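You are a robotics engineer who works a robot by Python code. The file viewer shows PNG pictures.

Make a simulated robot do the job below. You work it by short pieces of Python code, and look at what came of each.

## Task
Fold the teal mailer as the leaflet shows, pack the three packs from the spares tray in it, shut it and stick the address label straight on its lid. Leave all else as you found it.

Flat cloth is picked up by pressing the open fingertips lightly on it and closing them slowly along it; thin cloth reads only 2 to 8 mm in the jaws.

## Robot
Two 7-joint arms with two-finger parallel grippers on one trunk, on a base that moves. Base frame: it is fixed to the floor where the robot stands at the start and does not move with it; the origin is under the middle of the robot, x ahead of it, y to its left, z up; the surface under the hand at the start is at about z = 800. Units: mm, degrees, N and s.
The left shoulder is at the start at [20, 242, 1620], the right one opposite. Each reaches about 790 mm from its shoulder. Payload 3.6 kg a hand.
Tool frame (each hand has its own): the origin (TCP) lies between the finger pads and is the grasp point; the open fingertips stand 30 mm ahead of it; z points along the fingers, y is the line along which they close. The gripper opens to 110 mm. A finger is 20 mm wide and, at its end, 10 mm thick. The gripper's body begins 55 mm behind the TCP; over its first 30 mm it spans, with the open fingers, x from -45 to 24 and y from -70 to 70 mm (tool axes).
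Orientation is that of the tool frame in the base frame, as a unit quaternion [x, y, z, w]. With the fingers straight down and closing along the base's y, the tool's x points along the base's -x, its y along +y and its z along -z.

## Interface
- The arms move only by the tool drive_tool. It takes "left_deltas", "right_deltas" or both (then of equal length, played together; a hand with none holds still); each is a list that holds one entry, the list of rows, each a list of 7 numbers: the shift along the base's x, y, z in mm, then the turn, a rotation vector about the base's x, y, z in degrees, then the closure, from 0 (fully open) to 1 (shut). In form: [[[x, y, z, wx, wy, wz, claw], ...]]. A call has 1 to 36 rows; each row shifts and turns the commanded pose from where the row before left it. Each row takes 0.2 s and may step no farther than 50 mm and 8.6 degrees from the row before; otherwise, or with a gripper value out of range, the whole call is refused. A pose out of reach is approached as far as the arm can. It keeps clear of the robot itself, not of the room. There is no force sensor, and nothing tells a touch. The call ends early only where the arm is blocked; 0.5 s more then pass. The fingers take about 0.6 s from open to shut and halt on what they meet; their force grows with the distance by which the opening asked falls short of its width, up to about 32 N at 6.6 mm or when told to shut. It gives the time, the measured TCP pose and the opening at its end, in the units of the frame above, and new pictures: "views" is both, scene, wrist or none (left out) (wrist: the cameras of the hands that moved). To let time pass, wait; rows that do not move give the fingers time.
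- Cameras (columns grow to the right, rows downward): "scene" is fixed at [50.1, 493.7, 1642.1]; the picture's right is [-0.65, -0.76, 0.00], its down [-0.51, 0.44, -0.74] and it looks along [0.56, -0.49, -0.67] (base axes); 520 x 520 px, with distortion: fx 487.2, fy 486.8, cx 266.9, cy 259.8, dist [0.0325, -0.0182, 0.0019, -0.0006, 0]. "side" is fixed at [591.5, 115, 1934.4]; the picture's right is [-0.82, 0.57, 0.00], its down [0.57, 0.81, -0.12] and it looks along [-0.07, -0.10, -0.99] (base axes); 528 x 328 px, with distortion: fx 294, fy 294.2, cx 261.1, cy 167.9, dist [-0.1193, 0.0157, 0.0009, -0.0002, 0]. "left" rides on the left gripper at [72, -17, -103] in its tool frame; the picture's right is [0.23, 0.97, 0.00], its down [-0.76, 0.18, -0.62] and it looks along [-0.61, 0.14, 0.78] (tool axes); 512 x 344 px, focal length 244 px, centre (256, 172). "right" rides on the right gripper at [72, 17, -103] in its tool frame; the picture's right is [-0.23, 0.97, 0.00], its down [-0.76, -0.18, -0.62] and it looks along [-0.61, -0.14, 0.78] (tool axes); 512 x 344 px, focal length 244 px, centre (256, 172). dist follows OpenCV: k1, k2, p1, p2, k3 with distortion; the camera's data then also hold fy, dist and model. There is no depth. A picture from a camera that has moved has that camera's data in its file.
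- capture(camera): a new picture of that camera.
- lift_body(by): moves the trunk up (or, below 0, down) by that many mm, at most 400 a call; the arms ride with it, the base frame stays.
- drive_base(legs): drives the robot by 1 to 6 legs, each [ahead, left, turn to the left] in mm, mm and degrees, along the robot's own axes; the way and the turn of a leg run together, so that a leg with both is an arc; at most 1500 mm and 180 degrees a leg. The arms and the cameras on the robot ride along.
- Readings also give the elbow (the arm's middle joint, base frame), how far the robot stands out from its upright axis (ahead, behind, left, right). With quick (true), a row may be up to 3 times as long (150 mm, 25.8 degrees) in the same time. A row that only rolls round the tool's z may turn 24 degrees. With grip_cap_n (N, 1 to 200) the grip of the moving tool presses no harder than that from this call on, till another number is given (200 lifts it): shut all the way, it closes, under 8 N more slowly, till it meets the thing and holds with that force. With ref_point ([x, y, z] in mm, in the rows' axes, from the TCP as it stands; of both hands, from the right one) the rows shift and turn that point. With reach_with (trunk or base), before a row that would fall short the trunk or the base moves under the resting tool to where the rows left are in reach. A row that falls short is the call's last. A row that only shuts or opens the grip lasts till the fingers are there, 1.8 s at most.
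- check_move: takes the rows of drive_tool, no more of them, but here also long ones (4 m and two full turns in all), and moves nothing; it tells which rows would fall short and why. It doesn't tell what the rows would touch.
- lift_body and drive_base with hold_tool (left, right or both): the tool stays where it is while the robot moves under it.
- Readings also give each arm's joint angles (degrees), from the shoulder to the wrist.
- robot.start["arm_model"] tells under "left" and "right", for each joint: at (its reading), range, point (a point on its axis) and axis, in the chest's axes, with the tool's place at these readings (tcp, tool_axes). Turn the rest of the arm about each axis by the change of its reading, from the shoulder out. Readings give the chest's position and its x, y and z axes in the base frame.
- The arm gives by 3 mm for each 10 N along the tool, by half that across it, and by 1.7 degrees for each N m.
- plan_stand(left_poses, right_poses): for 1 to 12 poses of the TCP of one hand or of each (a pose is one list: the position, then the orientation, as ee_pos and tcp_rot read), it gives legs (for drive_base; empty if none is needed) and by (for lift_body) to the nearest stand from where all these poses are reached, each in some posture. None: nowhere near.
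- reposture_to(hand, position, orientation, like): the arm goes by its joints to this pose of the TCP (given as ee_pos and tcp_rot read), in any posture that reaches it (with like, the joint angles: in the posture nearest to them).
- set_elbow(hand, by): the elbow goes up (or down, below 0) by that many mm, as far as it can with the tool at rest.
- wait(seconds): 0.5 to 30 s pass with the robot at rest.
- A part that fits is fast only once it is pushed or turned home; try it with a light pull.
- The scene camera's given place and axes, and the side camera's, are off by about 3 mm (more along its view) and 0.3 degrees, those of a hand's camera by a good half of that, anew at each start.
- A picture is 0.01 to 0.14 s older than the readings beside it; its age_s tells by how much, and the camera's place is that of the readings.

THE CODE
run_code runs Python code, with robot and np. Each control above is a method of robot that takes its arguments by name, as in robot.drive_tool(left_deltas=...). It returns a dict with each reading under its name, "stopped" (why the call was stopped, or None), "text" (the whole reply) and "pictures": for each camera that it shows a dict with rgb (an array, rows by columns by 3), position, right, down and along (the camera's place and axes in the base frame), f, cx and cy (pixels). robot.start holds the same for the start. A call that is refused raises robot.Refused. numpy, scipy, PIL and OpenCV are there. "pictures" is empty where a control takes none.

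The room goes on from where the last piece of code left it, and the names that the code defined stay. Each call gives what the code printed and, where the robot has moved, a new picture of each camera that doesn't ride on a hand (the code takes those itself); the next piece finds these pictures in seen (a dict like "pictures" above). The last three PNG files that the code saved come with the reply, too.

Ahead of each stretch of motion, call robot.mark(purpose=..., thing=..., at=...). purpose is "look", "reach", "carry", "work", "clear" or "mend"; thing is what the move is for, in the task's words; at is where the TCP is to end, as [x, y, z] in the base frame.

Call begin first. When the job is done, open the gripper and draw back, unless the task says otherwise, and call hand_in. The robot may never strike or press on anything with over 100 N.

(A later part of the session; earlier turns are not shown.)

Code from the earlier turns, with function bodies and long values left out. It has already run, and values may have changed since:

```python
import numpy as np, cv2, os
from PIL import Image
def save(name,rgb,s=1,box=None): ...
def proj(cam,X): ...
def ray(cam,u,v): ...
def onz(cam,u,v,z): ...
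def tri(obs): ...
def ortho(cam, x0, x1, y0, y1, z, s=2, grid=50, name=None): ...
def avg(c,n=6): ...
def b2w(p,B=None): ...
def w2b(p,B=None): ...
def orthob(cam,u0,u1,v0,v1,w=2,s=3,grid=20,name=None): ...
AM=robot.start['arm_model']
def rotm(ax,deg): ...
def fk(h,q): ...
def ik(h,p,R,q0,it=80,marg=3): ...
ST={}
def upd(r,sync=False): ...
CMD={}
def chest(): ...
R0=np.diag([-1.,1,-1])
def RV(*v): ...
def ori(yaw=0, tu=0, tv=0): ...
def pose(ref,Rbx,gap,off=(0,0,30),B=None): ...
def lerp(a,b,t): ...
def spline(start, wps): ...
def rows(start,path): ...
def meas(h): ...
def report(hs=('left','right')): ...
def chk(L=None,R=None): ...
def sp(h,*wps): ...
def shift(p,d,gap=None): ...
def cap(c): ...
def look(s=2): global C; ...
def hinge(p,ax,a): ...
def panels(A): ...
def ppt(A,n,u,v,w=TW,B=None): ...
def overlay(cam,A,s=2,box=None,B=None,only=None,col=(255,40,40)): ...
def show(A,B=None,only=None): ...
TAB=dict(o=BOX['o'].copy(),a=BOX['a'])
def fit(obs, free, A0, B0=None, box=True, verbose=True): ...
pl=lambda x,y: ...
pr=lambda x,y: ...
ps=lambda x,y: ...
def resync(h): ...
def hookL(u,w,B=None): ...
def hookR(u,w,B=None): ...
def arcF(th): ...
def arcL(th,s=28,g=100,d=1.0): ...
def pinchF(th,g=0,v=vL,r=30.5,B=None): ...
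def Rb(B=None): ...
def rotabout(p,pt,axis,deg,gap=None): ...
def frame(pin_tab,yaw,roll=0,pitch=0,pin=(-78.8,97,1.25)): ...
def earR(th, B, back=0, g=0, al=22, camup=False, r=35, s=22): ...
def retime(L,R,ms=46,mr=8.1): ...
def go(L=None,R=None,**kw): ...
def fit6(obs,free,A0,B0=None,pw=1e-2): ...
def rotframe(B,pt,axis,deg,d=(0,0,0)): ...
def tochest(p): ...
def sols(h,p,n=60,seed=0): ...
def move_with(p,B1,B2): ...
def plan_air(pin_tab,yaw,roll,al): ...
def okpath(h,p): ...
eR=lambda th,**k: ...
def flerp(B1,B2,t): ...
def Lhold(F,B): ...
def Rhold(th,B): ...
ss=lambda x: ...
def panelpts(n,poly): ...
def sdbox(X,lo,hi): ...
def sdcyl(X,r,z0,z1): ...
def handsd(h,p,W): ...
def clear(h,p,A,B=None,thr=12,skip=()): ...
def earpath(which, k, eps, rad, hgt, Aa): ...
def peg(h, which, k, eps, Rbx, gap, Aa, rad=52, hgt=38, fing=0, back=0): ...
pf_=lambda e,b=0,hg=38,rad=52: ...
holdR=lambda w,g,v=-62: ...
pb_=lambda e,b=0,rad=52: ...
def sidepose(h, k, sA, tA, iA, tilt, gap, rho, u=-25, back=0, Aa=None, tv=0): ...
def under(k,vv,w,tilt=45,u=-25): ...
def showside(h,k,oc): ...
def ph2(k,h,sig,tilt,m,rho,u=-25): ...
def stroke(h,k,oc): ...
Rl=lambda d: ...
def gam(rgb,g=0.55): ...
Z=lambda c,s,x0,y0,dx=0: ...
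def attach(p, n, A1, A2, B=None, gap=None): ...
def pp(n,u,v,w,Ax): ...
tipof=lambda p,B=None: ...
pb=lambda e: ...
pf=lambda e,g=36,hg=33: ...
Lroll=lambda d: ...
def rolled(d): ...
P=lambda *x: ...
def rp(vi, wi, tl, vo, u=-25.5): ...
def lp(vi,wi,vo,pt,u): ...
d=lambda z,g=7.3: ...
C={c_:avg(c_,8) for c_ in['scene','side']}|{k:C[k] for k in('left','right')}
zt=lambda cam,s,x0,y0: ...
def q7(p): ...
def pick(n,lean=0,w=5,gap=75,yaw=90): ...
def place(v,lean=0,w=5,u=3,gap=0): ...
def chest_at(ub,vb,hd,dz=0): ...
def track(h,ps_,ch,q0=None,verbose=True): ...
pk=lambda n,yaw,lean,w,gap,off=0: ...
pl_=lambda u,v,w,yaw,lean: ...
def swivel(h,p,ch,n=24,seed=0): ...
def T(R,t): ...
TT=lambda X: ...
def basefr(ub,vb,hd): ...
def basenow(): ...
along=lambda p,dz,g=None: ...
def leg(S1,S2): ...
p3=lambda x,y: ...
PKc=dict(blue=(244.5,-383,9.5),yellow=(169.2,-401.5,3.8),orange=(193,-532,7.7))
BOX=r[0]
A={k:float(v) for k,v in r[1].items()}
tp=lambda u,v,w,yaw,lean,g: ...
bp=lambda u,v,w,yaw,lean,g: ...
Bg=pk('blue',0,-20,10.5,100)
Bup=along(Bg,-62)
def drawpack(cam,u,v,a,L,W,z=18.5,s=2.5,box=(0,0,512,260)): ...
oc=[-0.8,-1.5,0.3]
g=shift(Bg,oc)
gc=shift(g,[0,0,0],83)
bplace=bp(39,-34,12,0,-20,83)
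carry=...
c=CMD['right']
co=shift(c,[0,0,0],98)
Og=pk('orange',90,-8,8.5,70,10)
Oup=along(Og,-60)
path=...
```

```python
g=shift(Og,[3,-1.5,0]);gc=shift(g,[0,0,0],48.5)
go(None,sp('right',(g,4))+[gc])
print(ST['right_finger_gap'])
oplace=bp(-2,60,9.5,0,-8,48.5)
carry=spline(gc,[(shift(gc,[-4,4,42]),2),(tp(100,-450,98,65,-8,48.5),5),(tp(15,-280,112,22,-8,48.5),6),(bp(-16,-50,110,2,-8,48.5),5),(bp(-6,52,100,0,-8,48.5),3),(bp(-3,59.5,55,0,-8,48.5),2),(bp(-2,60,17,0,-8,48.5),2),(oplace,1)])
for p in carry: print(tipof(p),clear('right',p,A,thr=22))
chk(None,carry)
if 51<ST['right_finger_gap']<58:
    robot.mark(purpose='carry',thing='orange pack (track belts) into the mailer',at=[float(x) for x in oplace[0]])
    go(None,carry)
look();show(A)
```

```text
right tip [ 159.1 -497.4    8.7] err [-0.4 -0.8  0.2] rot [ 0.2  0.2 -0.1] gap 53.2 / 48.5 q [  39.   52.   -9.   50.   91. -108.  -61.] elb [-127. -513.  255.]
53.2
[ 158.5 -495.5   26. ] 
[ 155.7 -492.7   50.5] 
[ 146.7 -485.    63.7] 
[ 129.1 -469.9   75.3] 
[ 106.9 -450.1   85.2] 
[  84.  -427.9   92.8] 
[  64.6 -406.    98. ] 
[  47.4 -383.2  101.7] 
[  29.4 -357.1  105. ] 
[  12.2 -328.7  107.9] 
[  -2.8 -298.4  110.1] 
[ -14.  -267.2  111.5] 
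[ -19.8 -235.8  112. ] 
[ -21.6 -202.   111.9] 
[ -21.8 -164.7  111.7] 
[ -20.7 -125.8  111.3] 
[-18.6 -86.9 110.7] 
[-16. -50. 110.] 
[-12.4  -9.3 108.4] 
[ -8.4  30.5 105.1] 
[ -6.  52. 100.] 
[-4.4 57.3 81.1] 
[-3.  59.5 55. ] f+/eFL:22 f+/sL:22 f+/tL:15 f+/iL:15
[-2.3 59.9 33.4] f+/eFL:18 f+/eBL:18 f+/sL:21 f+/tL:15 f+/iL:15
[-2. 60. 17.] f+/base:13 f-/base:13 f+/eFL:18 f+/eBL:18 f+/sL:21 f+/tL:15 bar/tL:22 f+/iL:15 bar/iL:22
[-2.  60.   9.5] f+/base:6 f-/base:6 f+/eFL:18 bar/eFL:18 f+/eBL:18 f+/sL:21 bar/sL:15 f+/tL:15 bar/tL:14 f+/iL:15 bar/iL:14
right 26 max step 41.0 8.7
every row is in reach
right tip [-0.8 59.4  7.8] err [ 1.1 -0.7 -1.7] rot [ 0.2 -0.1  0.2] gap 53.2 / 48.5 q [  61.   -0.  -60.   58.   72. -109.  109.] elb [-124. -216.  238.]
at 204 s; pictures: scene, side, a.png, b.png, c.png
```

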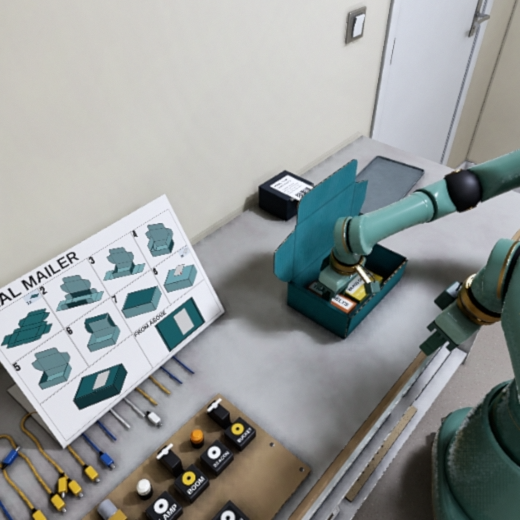

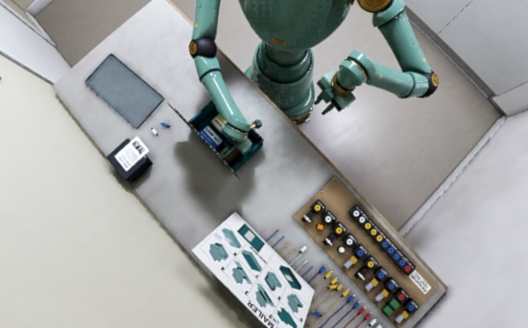

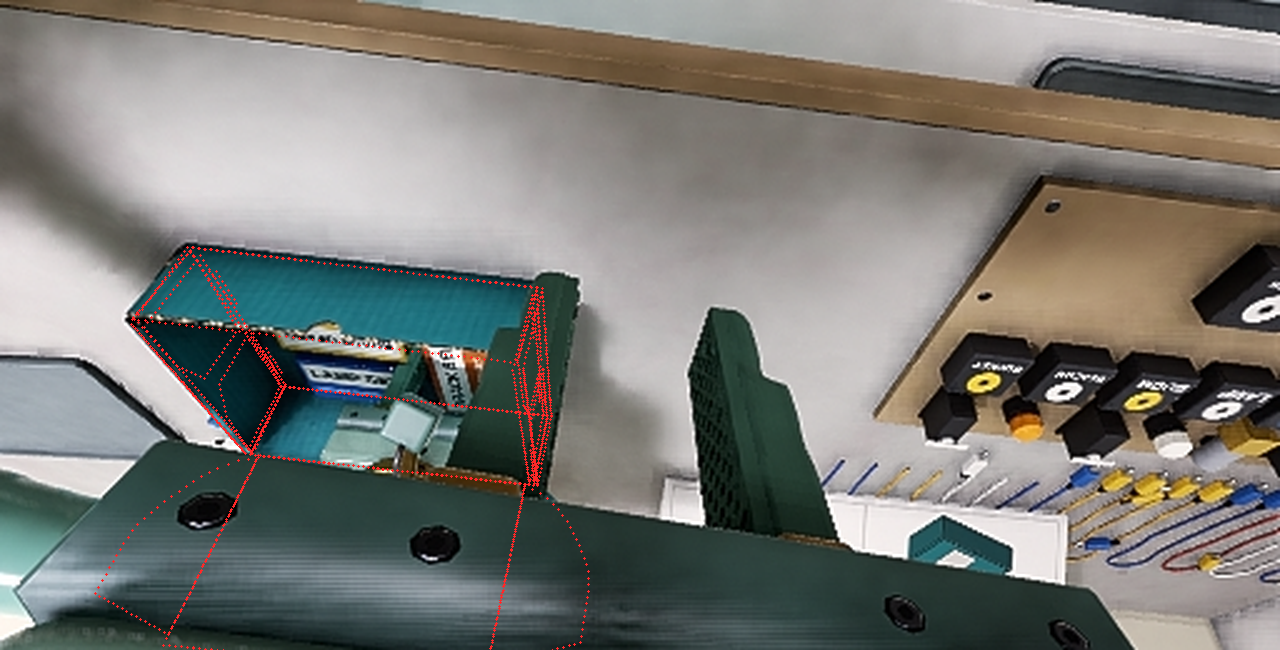

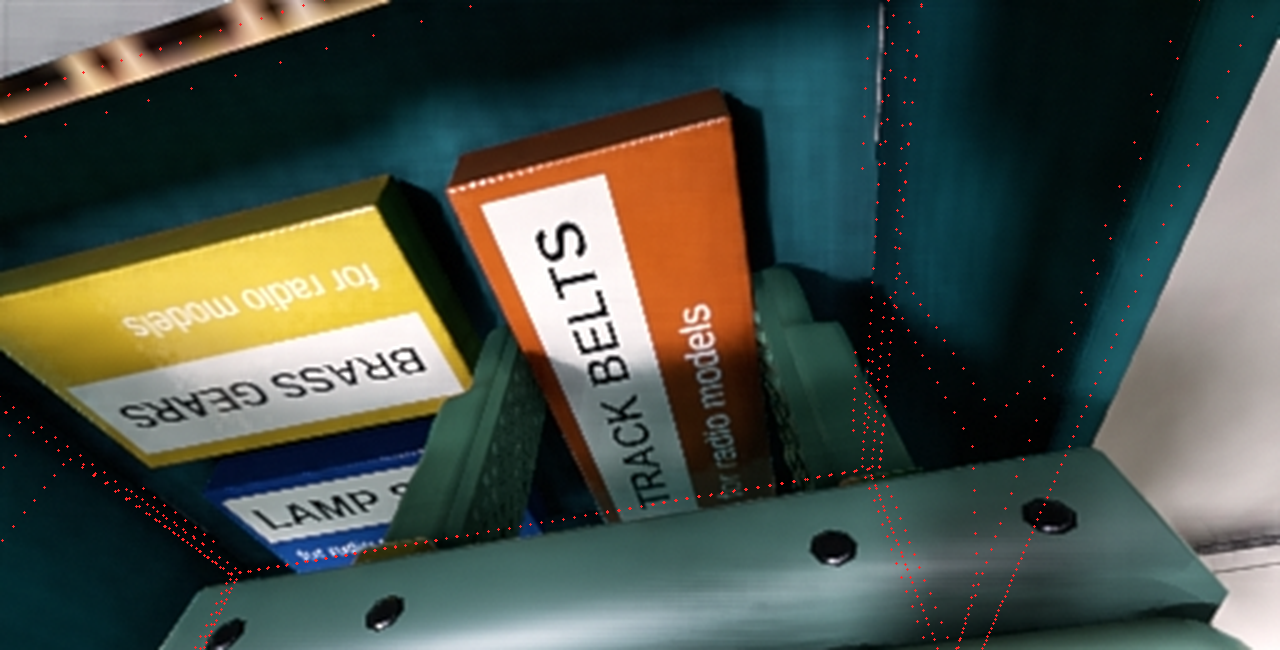

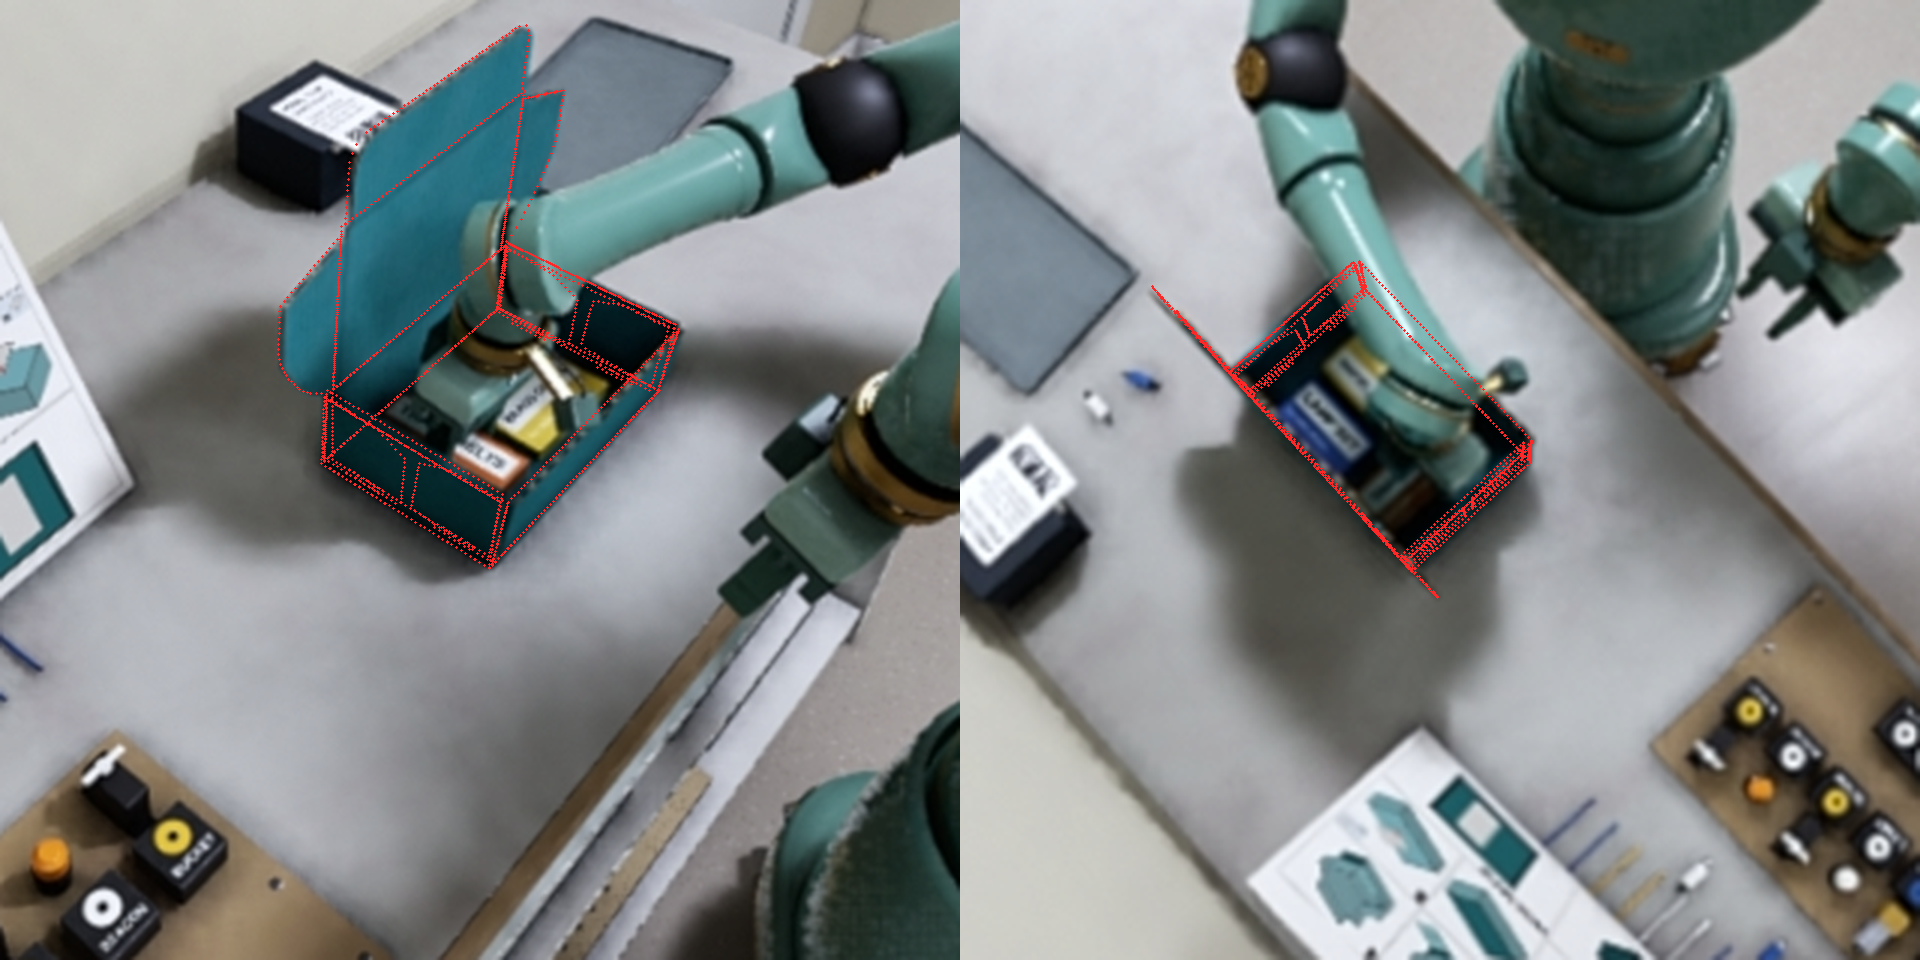

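```python
def fp(n,pt,z,x,Ax,gap,B=None):
    M=panels(Ax)[n][0];z=np.array(z,float);x=np.array(x,float);Rl=np.c_[x,np.cross(z,x),z]
    return pose(M[:3,:3]@np.array(pt,float)+M[:3,3],M[:3,:3]@Rl,gap,B=B)
sn=lambda a:np.sin(np.radians(a));cs=lambda a:np.cos(np.radians(a))
def wing(k,Ax,gap=0,lam=18,d=27,uf=268,back=0):
    return along(fp('wL' if k>0 else 'wR',[uf,k*(112+d),1.25],[-cs(lam),-k*sn(lam),0],[-sn(lam),k*cs(lam),0],Ax,gap),-back)
def tuckp(Ax,gap=0,a=45,psi=6,vt=-91,back=0):
    return along(fp('tuck',[307+a,vt,1.25],[sn(psi),cs(psi),0],[cs(psi),-sn(psi),0],Ax,gap),-back)
A0={**A,'wL':0,'wR':0,'tuck':0,'lid':0,'B':90}
Aw=lambda w,l,t=0:{**A0,'wL':w,'wR':w,'lid':l,'tuck':t}
print(tipof(wing(-1,Aw(95,0))),tipof(wing(1,Aw(95,60))),tipof(tuckp(Aw(90,60,100))))
def labelp(u,v,w,pitch,gap,B=TAB,cam=-1):
    # pointing +u, pitched down, closing vertically; camera to the right (cam=-1) or left
    return pose([u,v,w],RV(0,pitch-90,0)@RV(0,0,90 if cam<0 else -90)@R0,gap,B=B)
PS={'right':dict(w0=wing(-1,Aw(0,0)),w0up=wing(-1,Aw(0,0),back=45),w1=wing(-1,Aw(95,0)),w2=wing(-1,Aw(95,30)),w3=wing(-1,Aw(95,60)),t0=tuckp(Aw(90,60,0)),t1=tuckp(Aw(90,60,50)),t2=tuckp(Aw(90,68,103)),lab=labelp(308,-226,74,15,20),labup=labelp(290,-226,130,15,0),put=labelp(-35,-18,95,15,0,B=BOX)),
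'left':dict(w0=wing(1,Aw(0,0)),w0up=wing(1,Aw(0,0),back=45),w1=wing(1,Aw(95,0)),w2=wing(1,Aw(95,30)),w3=wing(1,Aw(95,60)))}
def swivel(h,p,ch,n=24,seed=0):
    c,Rc=ch;lim=np.array(AM[h]['range']);rng=np.random.default_rng(seed);out=[]
    for i in range(n):
        q0=np.clip(np.array([35,45,-45,100,70,-90,50])+rng.normal(0,[30,30,30,20,50,30,60]),lim[:,0]+4,lim[:,1]-4)
        q,e=ik(h,Rc.T@(p[0]-c),Rc.T@p[1],q0,marg=3,it=50)
        if e<1: out.append(np.r_[q,w2b(c+Rc@fk(h,q)[2][3],TAB),np.minimum(q-lim[:,0],lim[:,1]-q).min()])
    return np.array(out)
ch=chest_at(-482,-60,8)
for h in PS:
    for k,p in PS[h].items():
        s=swivel(h,p,ch,16)
        print(h,k,'wrist',TT(p[0]-p[1][:,2]*190),len(s))
        for sg in(-1,1):
            t=s[np.sign(s[:,5])==sg] if len(s) else s
            if len(t): print('     ',len(t),np.round(t[t[:,-1].argmax()]).astype(int).tolist())
for w,l in[(0,0),(45,0),(95,0),(95,60),(95,62)]: print(w,l,clear('right',wing(-1,Aw(w,l)),Aw(w,l),thr=14),'|',clear('left',wing(1,Aw(w,l)),Aw(w,l),thr=14))
for l,t in[(60,0),(60,50),(60,95),(60,103),(66,103),(69,103)]: print(l,t,tipof(tuckp(Aw(90,l,t))),clear('right',tuckp(Aw(90,l,t)),Aw(90,l,t),thr=14),np.round(pp('tuck',373,0,0,Aw(90,l,t)),1))
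```

```text
[  51.9 -109.6  190.4] [-35.7 109.6 108.8] [-71.4 -91.  109.3]
right w0 wrist [ 113.5 -250.9  399.7] 16
      15 [77, 37, -58, 79, 120, -114, -8, -110, -422, 332, 44]
      1 [61, 18, -19, 79, 161, 158, 55, -118, -342, 252, 3]
right w0up wrist [ 113.6 -264.8  442.5] 15
      15 [81, 38, -57, 79, 127, -120, -4, -108, -428, 353, 37]
right w1 wrist [  18.6 -148.   399.7] 15
      15 [97, 36, -91, 101, 104, -102, 110, -96, -414, 407, 43]
right w2 wrist [-131.7 -148.4  308.7] 16
      15 [25, 13, -33, 130, 33, -128, 88, -261, -330, 124, 14]
      1 [74, 40, -87, 130, 159, 121, -124, -127, -438, 309, 5]
right w3 wrist [-216.4 -148.7  154.8] 15
      14 [-13, -1, -24, 123, -45, -46, 64, -466, -287, 108, 21]
      1 [-8, 7, -30, 123, 107, 56, -136, -441, -325, 103, 21]
right t0 wrist [ -40.  -354.2  162.6] 15
      14 [11, 12, 9, 101, 144, -114, 84, -325, -355, 109, 20]
      1 [13, 36, -14, 101, -77, 84, -169, -310, -459, 157, 3]
right t1 wrist [ -41.6 -354.2  144.1] 15
      13 [10, 16, 5, 98, 140, -111, 28, -329, -373, 113, 24]
      2 [71, 60, -106, 98, -6, 59, 97, -194, -524, 322, 41]
right t2 wrist [ -33.9 -354.2  110.3] 14
      12 [11, 14, 5, 90, 132, -108, -41, -323, -362, 111, 32]
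      2 [38, 54, -64, 90, -36, 58, 57, -239, -511, 241, 54]
right lab wrist [  95.5 -226.   130.9] 16
      15 [68, 26, -92, 55, -11, -46, 36, -116, -369, 268, 49]
      1 [52, 22, -54, 55, 138, 36, 169, -152, -354, 210, 3]
right labup wrist [  77.5 -226.   186.9] 16
      15 [70, 35, -87, 73, -1, -54, 25, -123, -410, 285, 58]
      1 [61, 33, -72, 73, 149, 52, 167, -138, -407, 255, 5]
right put wrist [-213.4  -63.   151.9] 16
      15 [11, 10, -53, 112, -34, -83, 0, -345, -315, 100, 32]
      1 [41, 21, -86, 112, 101, 117, 139, -206, -352, 160, 32]
left w0 wrist [112.2 163.1 399.7] 16
      15 [89, 15, -73, 54, 124, -107, -25, -151, 281, 371, 38]
      1 [71, -2, -20, 54, 161, 144, 52, -155, 208, 299, 3]
left w0up wrist [112.2 177.  442.5] 16
      15 [89, 14, -63, 54, 124, -119, -20, -150, 281, 378, 37]
      1 [77, 1, -22, 54, 161, 151, 48, -148, 222, 324, 3]
left w1 wrist [ 17.9  59.5 399.7] 16
      16 [97, 17, -91, 85, 103, -98, 96, -153, 293, 406, 40]
left w2 wrist [-132.4   59.   308.7] 16
      16 [50, 20, -60, 119, 47, -117, 102, -246, 301, 198, 25]
left w3 wrist [-217.    58.7  154.8] 15
      14 [36, 28, -78, 116, -16, -89, 113, -321, 329, 160, 28]
      1 [18, 21, -58, 116, 112, 72, -128, -390, 288, 118, 28]
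0 0 f+/wR:-1 f-/wR:-1 | f+/wL:-1 f-/wL:-1
45 0 f+/wR:-1 f-/wR:-1 | f+/wL:-1 f-/wL:-1
95 0 mot/tuck:7 f+/wR:-1 f-/wR:-1 | mot/tuck:7 f+/wL:-1 f-/wL:-1
95 60 mot/tuck:7 f+/wR:-1 f-/wR:-1 | mot/tuck:7 f+/wL:-1 f-/wL:-1
95 62 mot/tuck:7 f+/wR:-1 f-/wR:-1 | mot/tuck:7 f+/wL:-1 f-/wL:-1
60 0 [-95.  -91.  174.1] f+/tuck:-1 f-/tuck:-1 [-112.6    0.   185.7]
60 50 [-98.3 -91.  136.2] f+/tuck:-1 f-/tuck:-1 [-118.5    0.   130.2]
60 95 [-75.1 -91.  110.8] f+/tuck:-1 f-/tuck:-1 f+/wR:14 f-/wR:1 [-85.1   0.   92.3]
60 103 [-69.2 -91.  108.6] f+/tuck:-1 f-/tuck:-1 f+/wR:9 f-/wR:-1 [-76.5   0.   88.8]
66 103 [-72.  -91.   92.9] f+/F:10 f-/F:12 f+/eFR:12 f-/eFR:9 f+/tuck:-1 f-/tuck:-1 f+/wR:9 f-/wR:-1 f+/sR:11 f-/sR:7 f+/tR:10 f-/tR:7 f+/iR:10 f-/iR:7 [-77.3   0.   72.5]
69 103 [-72.8 -91.   85. ] f+/F:2 f-/F:8 f+/eFR:4 f-/eFR:2 f+/tuck:-1 f-/tuck:-1 f+/wR:9 f-/wR:-1 f+/sR:3 f-/sR:0 f+/tR:2 f-/tR:-0 f+/iR:2 f-/iR:-0 [-77.    0.   64.4]
at 204 s; pictures: none, as the robot has not moved
```

```python
SB=basefr(-482,-60,8);S0=basenow()
c=CMD['right'];co=shift(c,[0,0,0],60.5)
preR=shift(wing(-1,A0,30,back=58),[-62,-8,0]);preL=shift(wing(1,A0,30,back=58),[-62,8,0])
pR=move_with(preR,SB,S0);pL=move_with(preL,SB,S0)
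print(tipof(preR,TAB),tipof(pR,TAB),tipof(preL,TAB),tipof(pL,TAB))
Rp=[co]+spline(co,[(along(co,-45),2),(bp(-18,45,108,4,-8,55),2),(bp(-30,-70,185,55,-12,36),6),(pR,7)])
Lp=[CMD['left']]*7+spline(CMD['left'],[(pL,11)])
for p,q in zip(Rp,Lp): print(tipof(p),clear('right',p,A,thr=30),'|',tipof(q),clear('left',q,A,thr=30))
chk(Lp,Rp)
lg=leg(S0,SB);print(lg)
def along_leg(S,lg,f):
    th=lg[2]*f;v=RV(0,0,th/2)@np.array([lg[0],lg[1],0])*f*np.sinc(th/360);return dict(o=S['o']+Rb(S)@v,a=S['a']+th)
for f in(0,.25,.5,.75,1):
    S=along_leg(S0,lg,f);print(TT(S['o']),tipof(move_with(pR,S0,S)),clear('right',move_with(pR,S0,S),A,thr=40),'|',tipof(move_with(pL,S0,S)),clear('left',move_with(pL,S0,S),A,thr=40))
```

```text
[  51.4 -209.1  245.6] [  70.1 -179.   245.6] [ 50.4 120.8 245.6] [-42.1 131.2 245.6]
[-2.  60.   9.5] f+/base:6 f-/base:6 f+/eFL:12 bar/eFL:18 f+/eBL:12 f+/sL:15 bar/sL:15 f+/tL:9 bar/tL:14 f+/iL:9 bar/iL:14 | [-275.4  193.7  211. ] 
[-4.3 60.1 25.7] f+/base:22 f-/base:22 f+/eFL:12 f+/eBL:12 f+/sL:15 f+/tL:8 f+/iL:8 | [-275.4  193.7  211. ] 
[-8.3 60.  54.1] f+/eFL:15 f+/eBL:18 f+/sL:15 f+/tL:9 f+/iL:9 | [-275.4  193.7  211. ] 
[-13.6  55.1  82.5] f+/eFL:27 f+/sL:28 f+/tL:22 f+/iL:22 | [-275.4  193.7  211. ] 
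[-18.  45. 108.]  | [-275.4  193.7  211. ] 
[-19.8  30.7 125.1]  | [-275.4  193.7  211. ] 
[-22.1  10.8 139.8]  | [-275.4  193.7  211. ] 
[-24.7 -12.  152.6]  | [-270.6  193.2  211.8] 
[-27.1 -34.9 164. ]  | [-257.6  191.9  214. ] 
[-29.  -55.2 174.7]  | [-238.2  189.9  217.3] 
[-30. -70. 185.]  | [-214.4  187.6  221.4] 
[-26.8 -81.5 196. ]  | [-188.1  185.1  226. ] 
[-17.5 -93.7 207.6] bar/tuck:26 | [-160.9  182.6  230.7] 
[  -4.7 -105.8  219. ] bar/tuck:20 | [-134.8  180.3  235.2] 
[   9.4 -117.   229.4] bar/tuck:27 | [-111.5  178.4  239.3] 
[  22.4 -126.3  237.8] f-/tuck:26 | [-92.7 176.9 242.6] 
[  31.9 -132.6  243.5] f-/lid:28 f-/tuck:20 f-/wR:30 | [-80.2 176.  244.8] 
[  35.6 -134.9  245.6] f-/lid:27 f-/tuck:19 f-/wR:30 | [-75.6 175.6 245.6] 
left 18 max step 28.4 8.5
right 18 max step 29.4 10.4
every row is in reach
[49.1366314985863, 151.46202449053777, -19.699999999999996]
[-482.3 -218.4    0. ] [  35.6 -134.9  245.6] f-/lid:27 f-/tuck:19 f-/wR:30 | [-75.6 175.6 245.6] 
[-487.4 -179.     0. ] [  31.9 -143.   245.6] f-/lid:33 f-/tuck:29 f-/wR:35 | [-52.2 176.  245.6] 
[-489.  -139.2    0. ] [  27.5 -150.7  245.6] f-/tuck:39 | [-28.9 174.3 245.6] 
[-487.2  -99.5    0. ] [  22.4 -158.1  245.6]  | [ -5.9 170.6 245.6] 
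[-482.  -60.    0.] [  16.8 -164.9  245.6]  | [ 16.8 164.9 245.6]
at 204 s; pictures: scene, side
```

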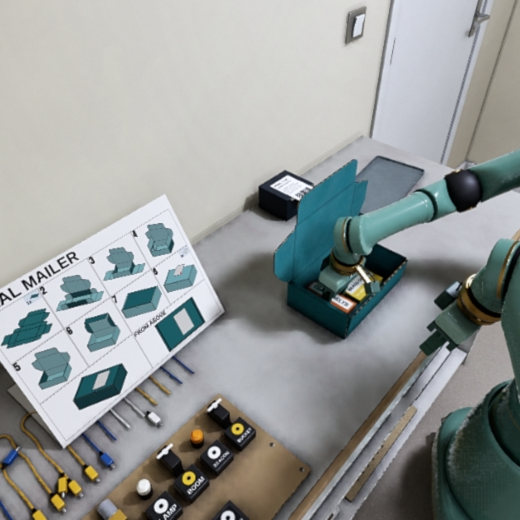

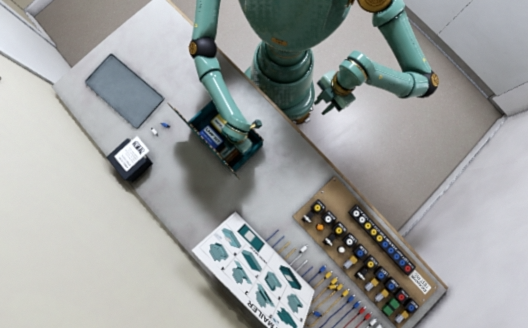

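```python
preR=shift(wing(-1,A0,30,back=58),[-72,-10,0]);pR=move_with(preR,SB,S0)
Rp=[co]+spline(co,[(along(co,-45),2),(bp(-18,45,108,4,-8,55),2),(bp(-36,-72,185,50,-12,36),6),(pR,9)])
Lp=[CMD['left']]*7+spline(CMD['left'],[(pL,13)])
robot.mark(purpose='clear',thing='orange pack (track belts)',at=[float(x) for x in Rp[4][0]])
go(None,Rp[:1])
robot.mark(purpose='reach',thing="wings of the mailer's lid",at=[float(x) for x in wing(-1,A0)[0]])
ok=go(Lp[1:],Rp[1:])
if ok:
    r=robot.drive_base(legs=[lg]);upd(r,True);print(r['stopped'])
    S1=basenow();print(TT(S1['o']),S1['a']-TAB['a']);report()
look();show(A0)
```

```text
right tip [-2.5 59.3  5.9] err [-0.4 -0.7 -3.6] rot [-0.   0.2  0.2] gap 60.4 / 60.5 q [  62.   -0.  -60.   58.   72. -109.  109.] elb [-127. -214.  239.]
left tip [-74.2 175.2 247.6] err [ 1.5 -0.4  2. ] rot [-0.1  0.1 -0. ] gap 30.2 / 30.0 q [  77.   20.  -45.   78.  130. -141.    6.] elb [-354.  283.  324.]
right tip [  26.8 -140.1  242.7] err [-0.   0.  -2.9] rot [ 0.  -0.1  0.1] gap 30.7 / 30.0 q [  68.   42.  -39.  101.  135. -137.   18.] elb [ -58. -429.  308.]
None
[-481.3  -57.     0. ] 7.6
left tip [ 19.  163.8 247.1] err [0. 0. 0.] rot [0. 0. 0.] gap 30.2 / 30.0 q [  77.   20.  -45.   79.  130. -141.    6.] elb [-208.  357.  325.]
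right tip [  10.1 -165.4  244.3] err [0. 0. 0.] rot [0. 0. 0.] gap 30.7 / 30.0 q [  68.   42.  -39.  101.  135. -137.   18.] elb [-170. -410.  309.]
at 211 s; pictures: scene, side, a.png, b.png, c.png
```

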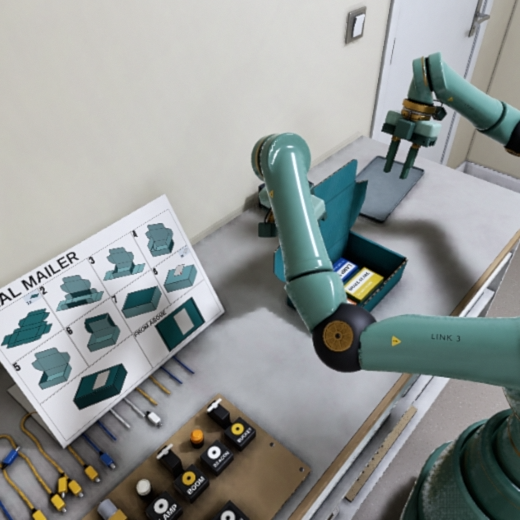

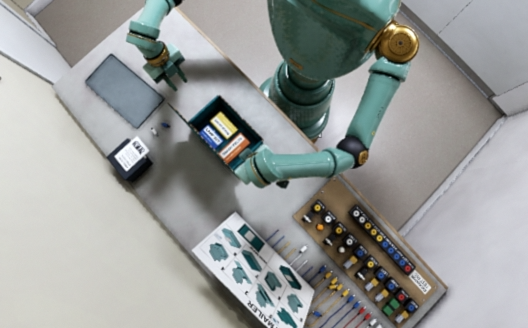

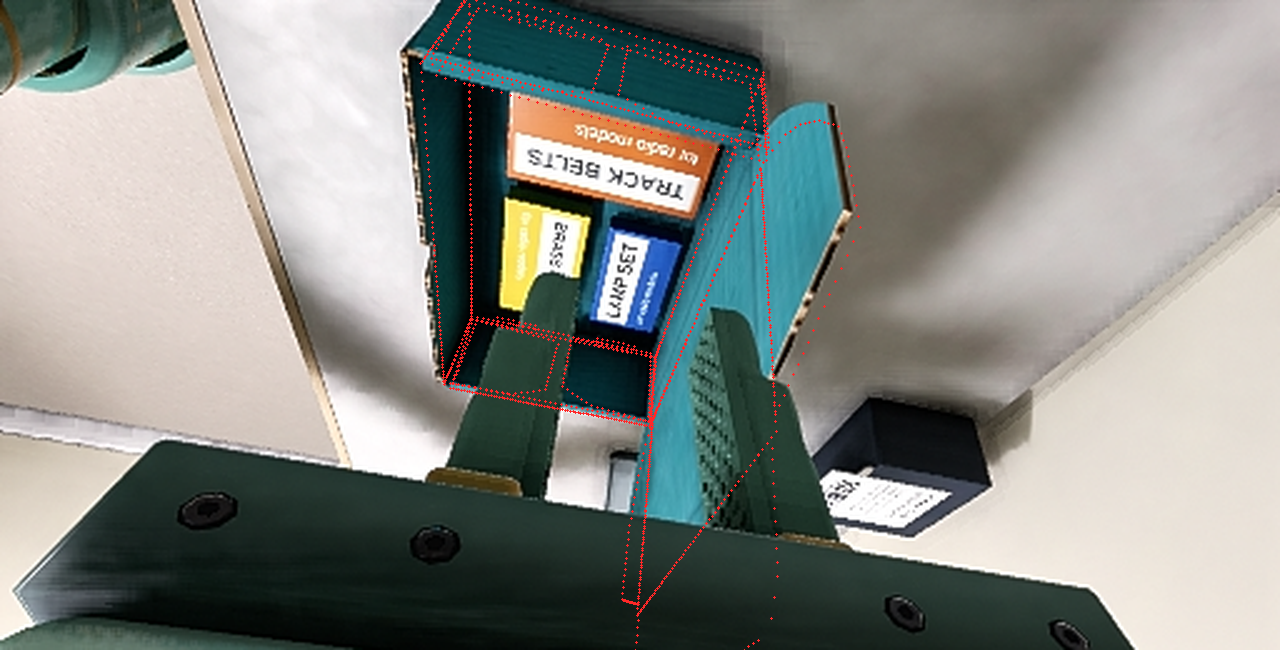

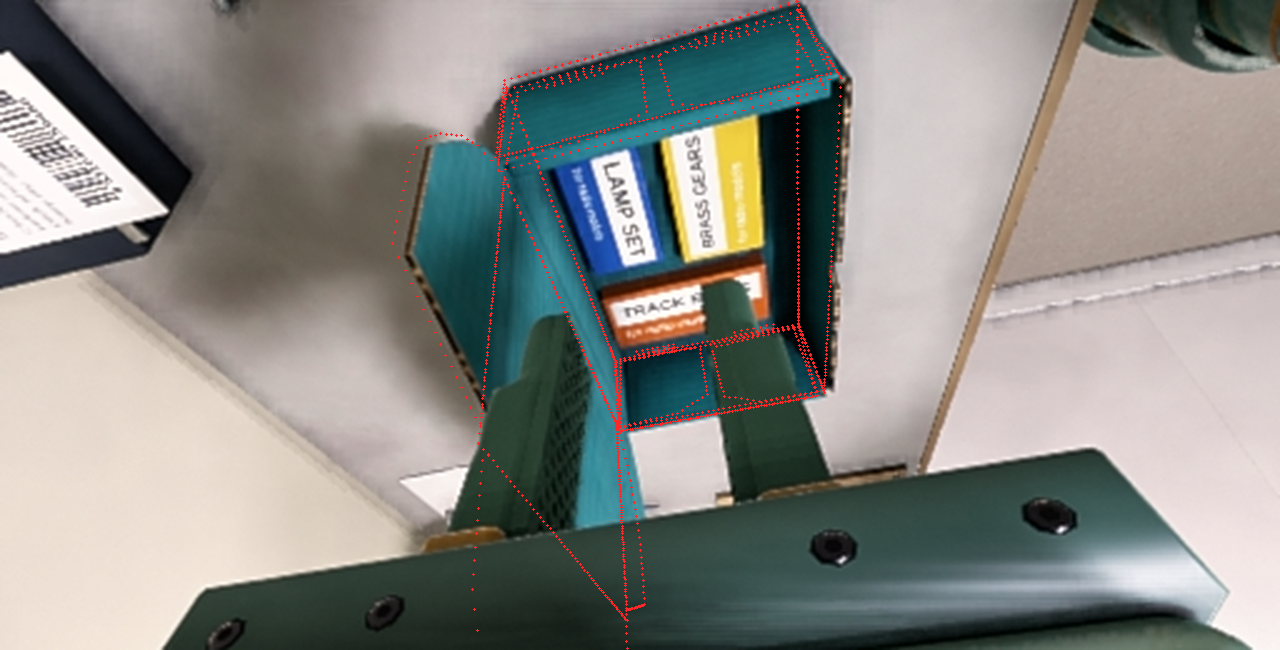

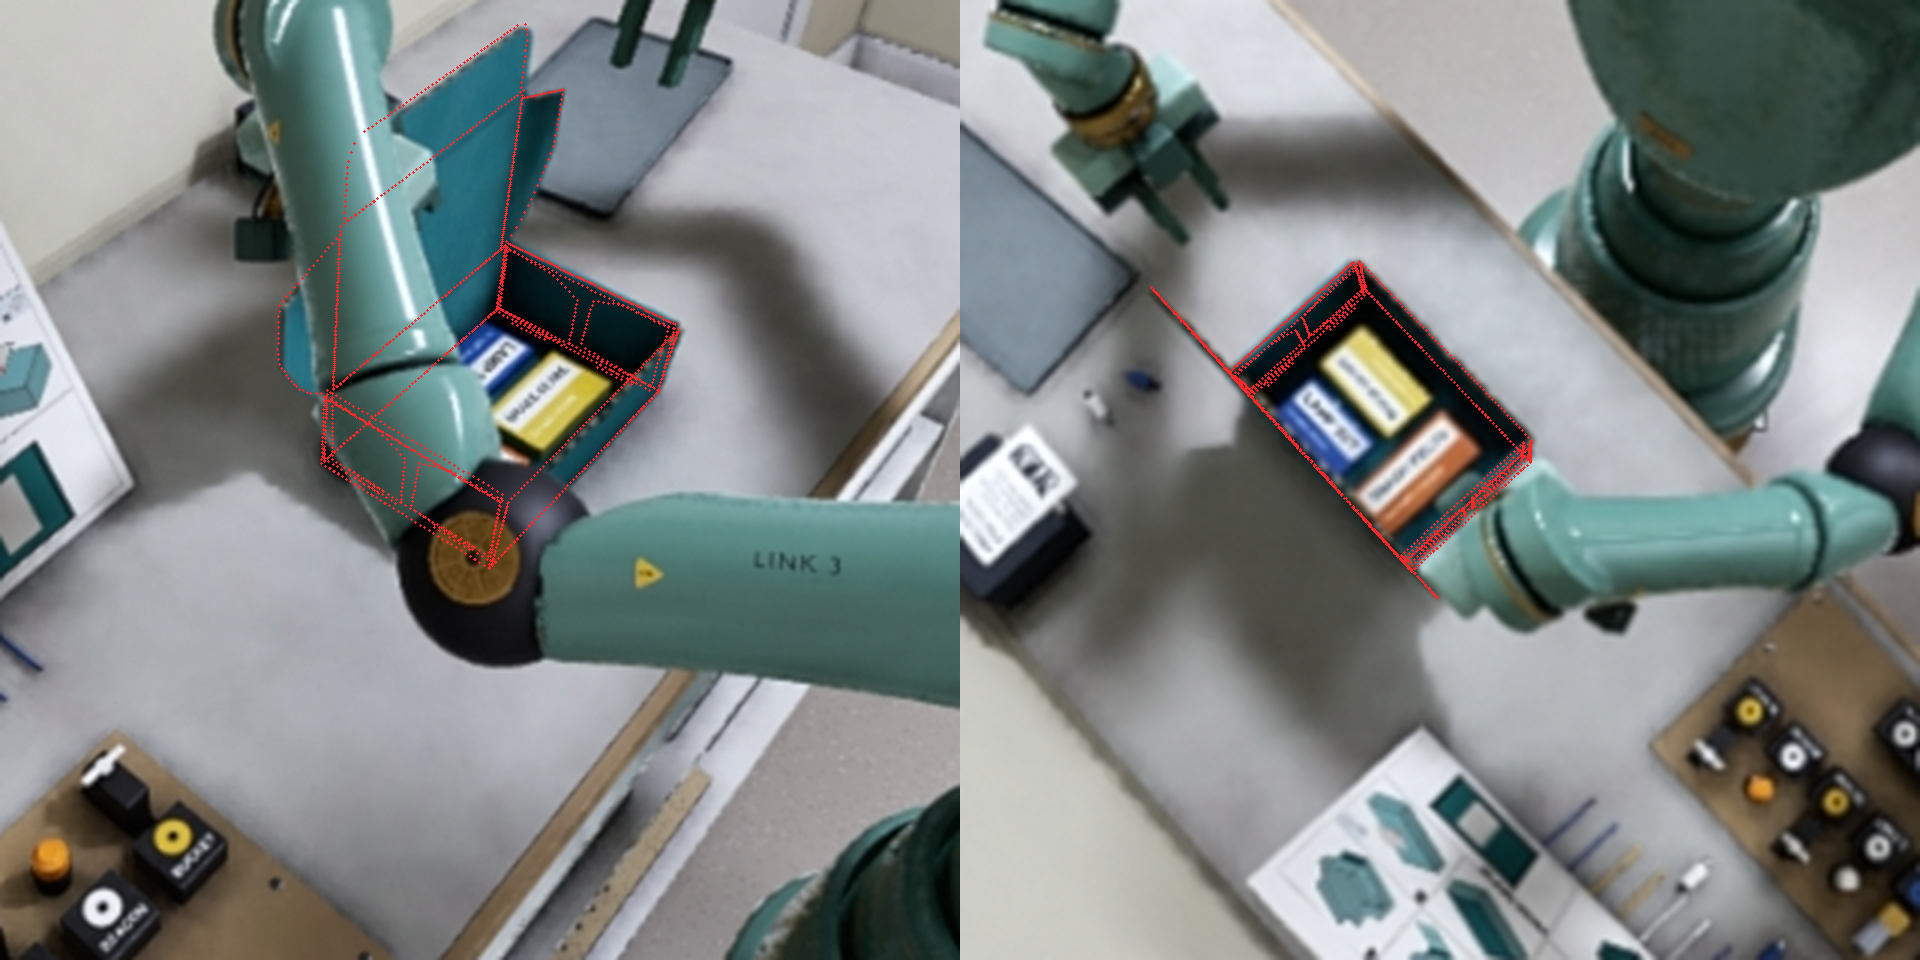

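```python
uR=shift(wing(-1,A0,30,back=42),[-2,0,0]);uL=shift(wing(1,A0,30,back=42),[-3,3,0])
Rp=sp('right',(shift(uR,[-20,-3,12]),2),(uR,3));Lp=sp('left',(shift(uL,[-20,3,12]),2),(uL,3))
print([clear('right',p,A0,thr=15) for p in Rp],[clear('left',p,A0,thr=15) for p in Lp])
go(Lp,Rp)
C={c_:avg(c_,4) for c_ in['left','right','scene','side']};show(A0)
```

```text
['', '', '', '', ''] ['', '', '', '', '']
left tip [ 75.  156.  228.1] err [-0.8  1.1 -2.3] rot [-0.  -0.1  0. ] gap 30.2 / 30.0 q [  79.    9.  -39.   57.  114. -137.  -10.] elb [-183.  303.  337.]
right tip [  76.7 -152.8  230.9] err [-0.2 -0.8  0.5] rot [-0.1 -0.2  0.1] gap 30.7 / 30.0 q [  70.   30.  -36.   81.  125. -141.    8.] elb [-143. -355.  306.]
at 212 s; pictures: scene, side, a.png, b.png, c.png
```

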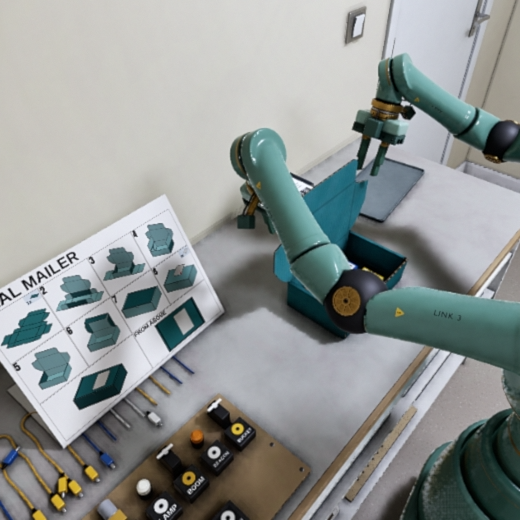

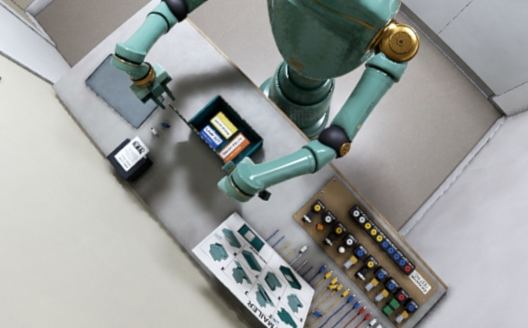

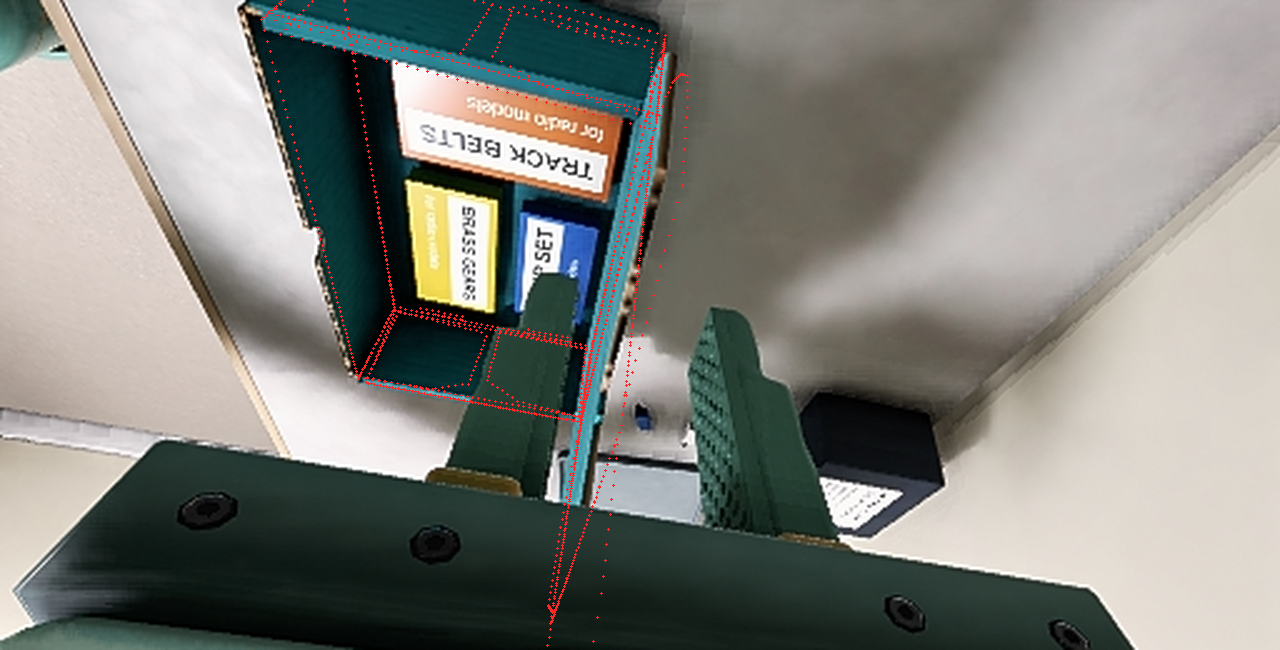

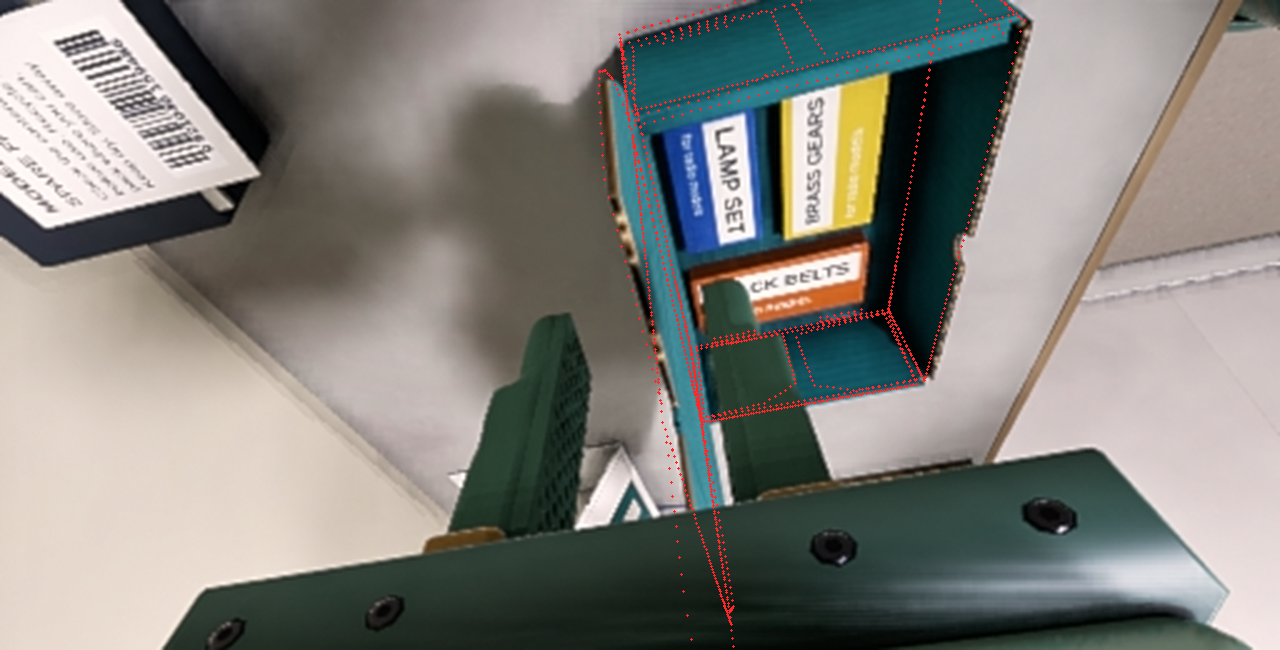

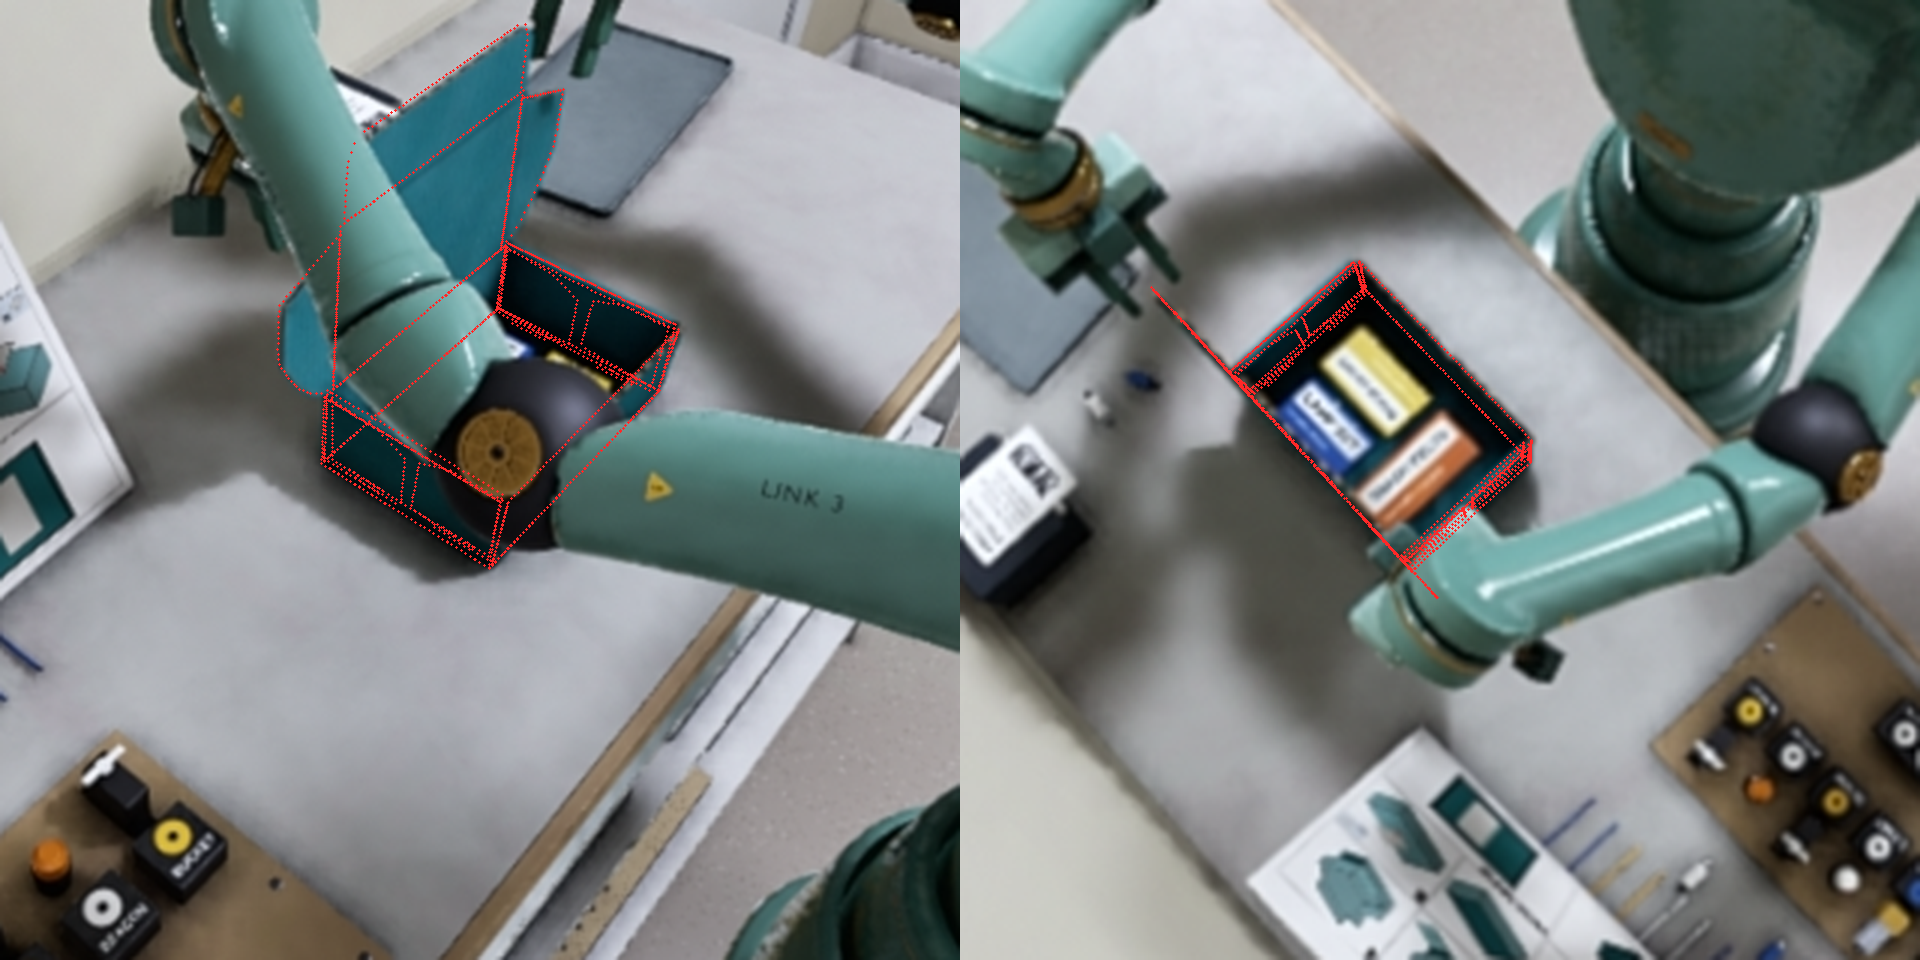

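```python
save('a.png',gam(C['left']['rgb'],.7),6,(170,0,330,210))
save('b.png',gam(C['right']['rgb'],.7),6,(190,0,350,210))
CL0=C['left'];CR0=C['right']
```

```text
at 212 s; pictures: a.png, b.png
```

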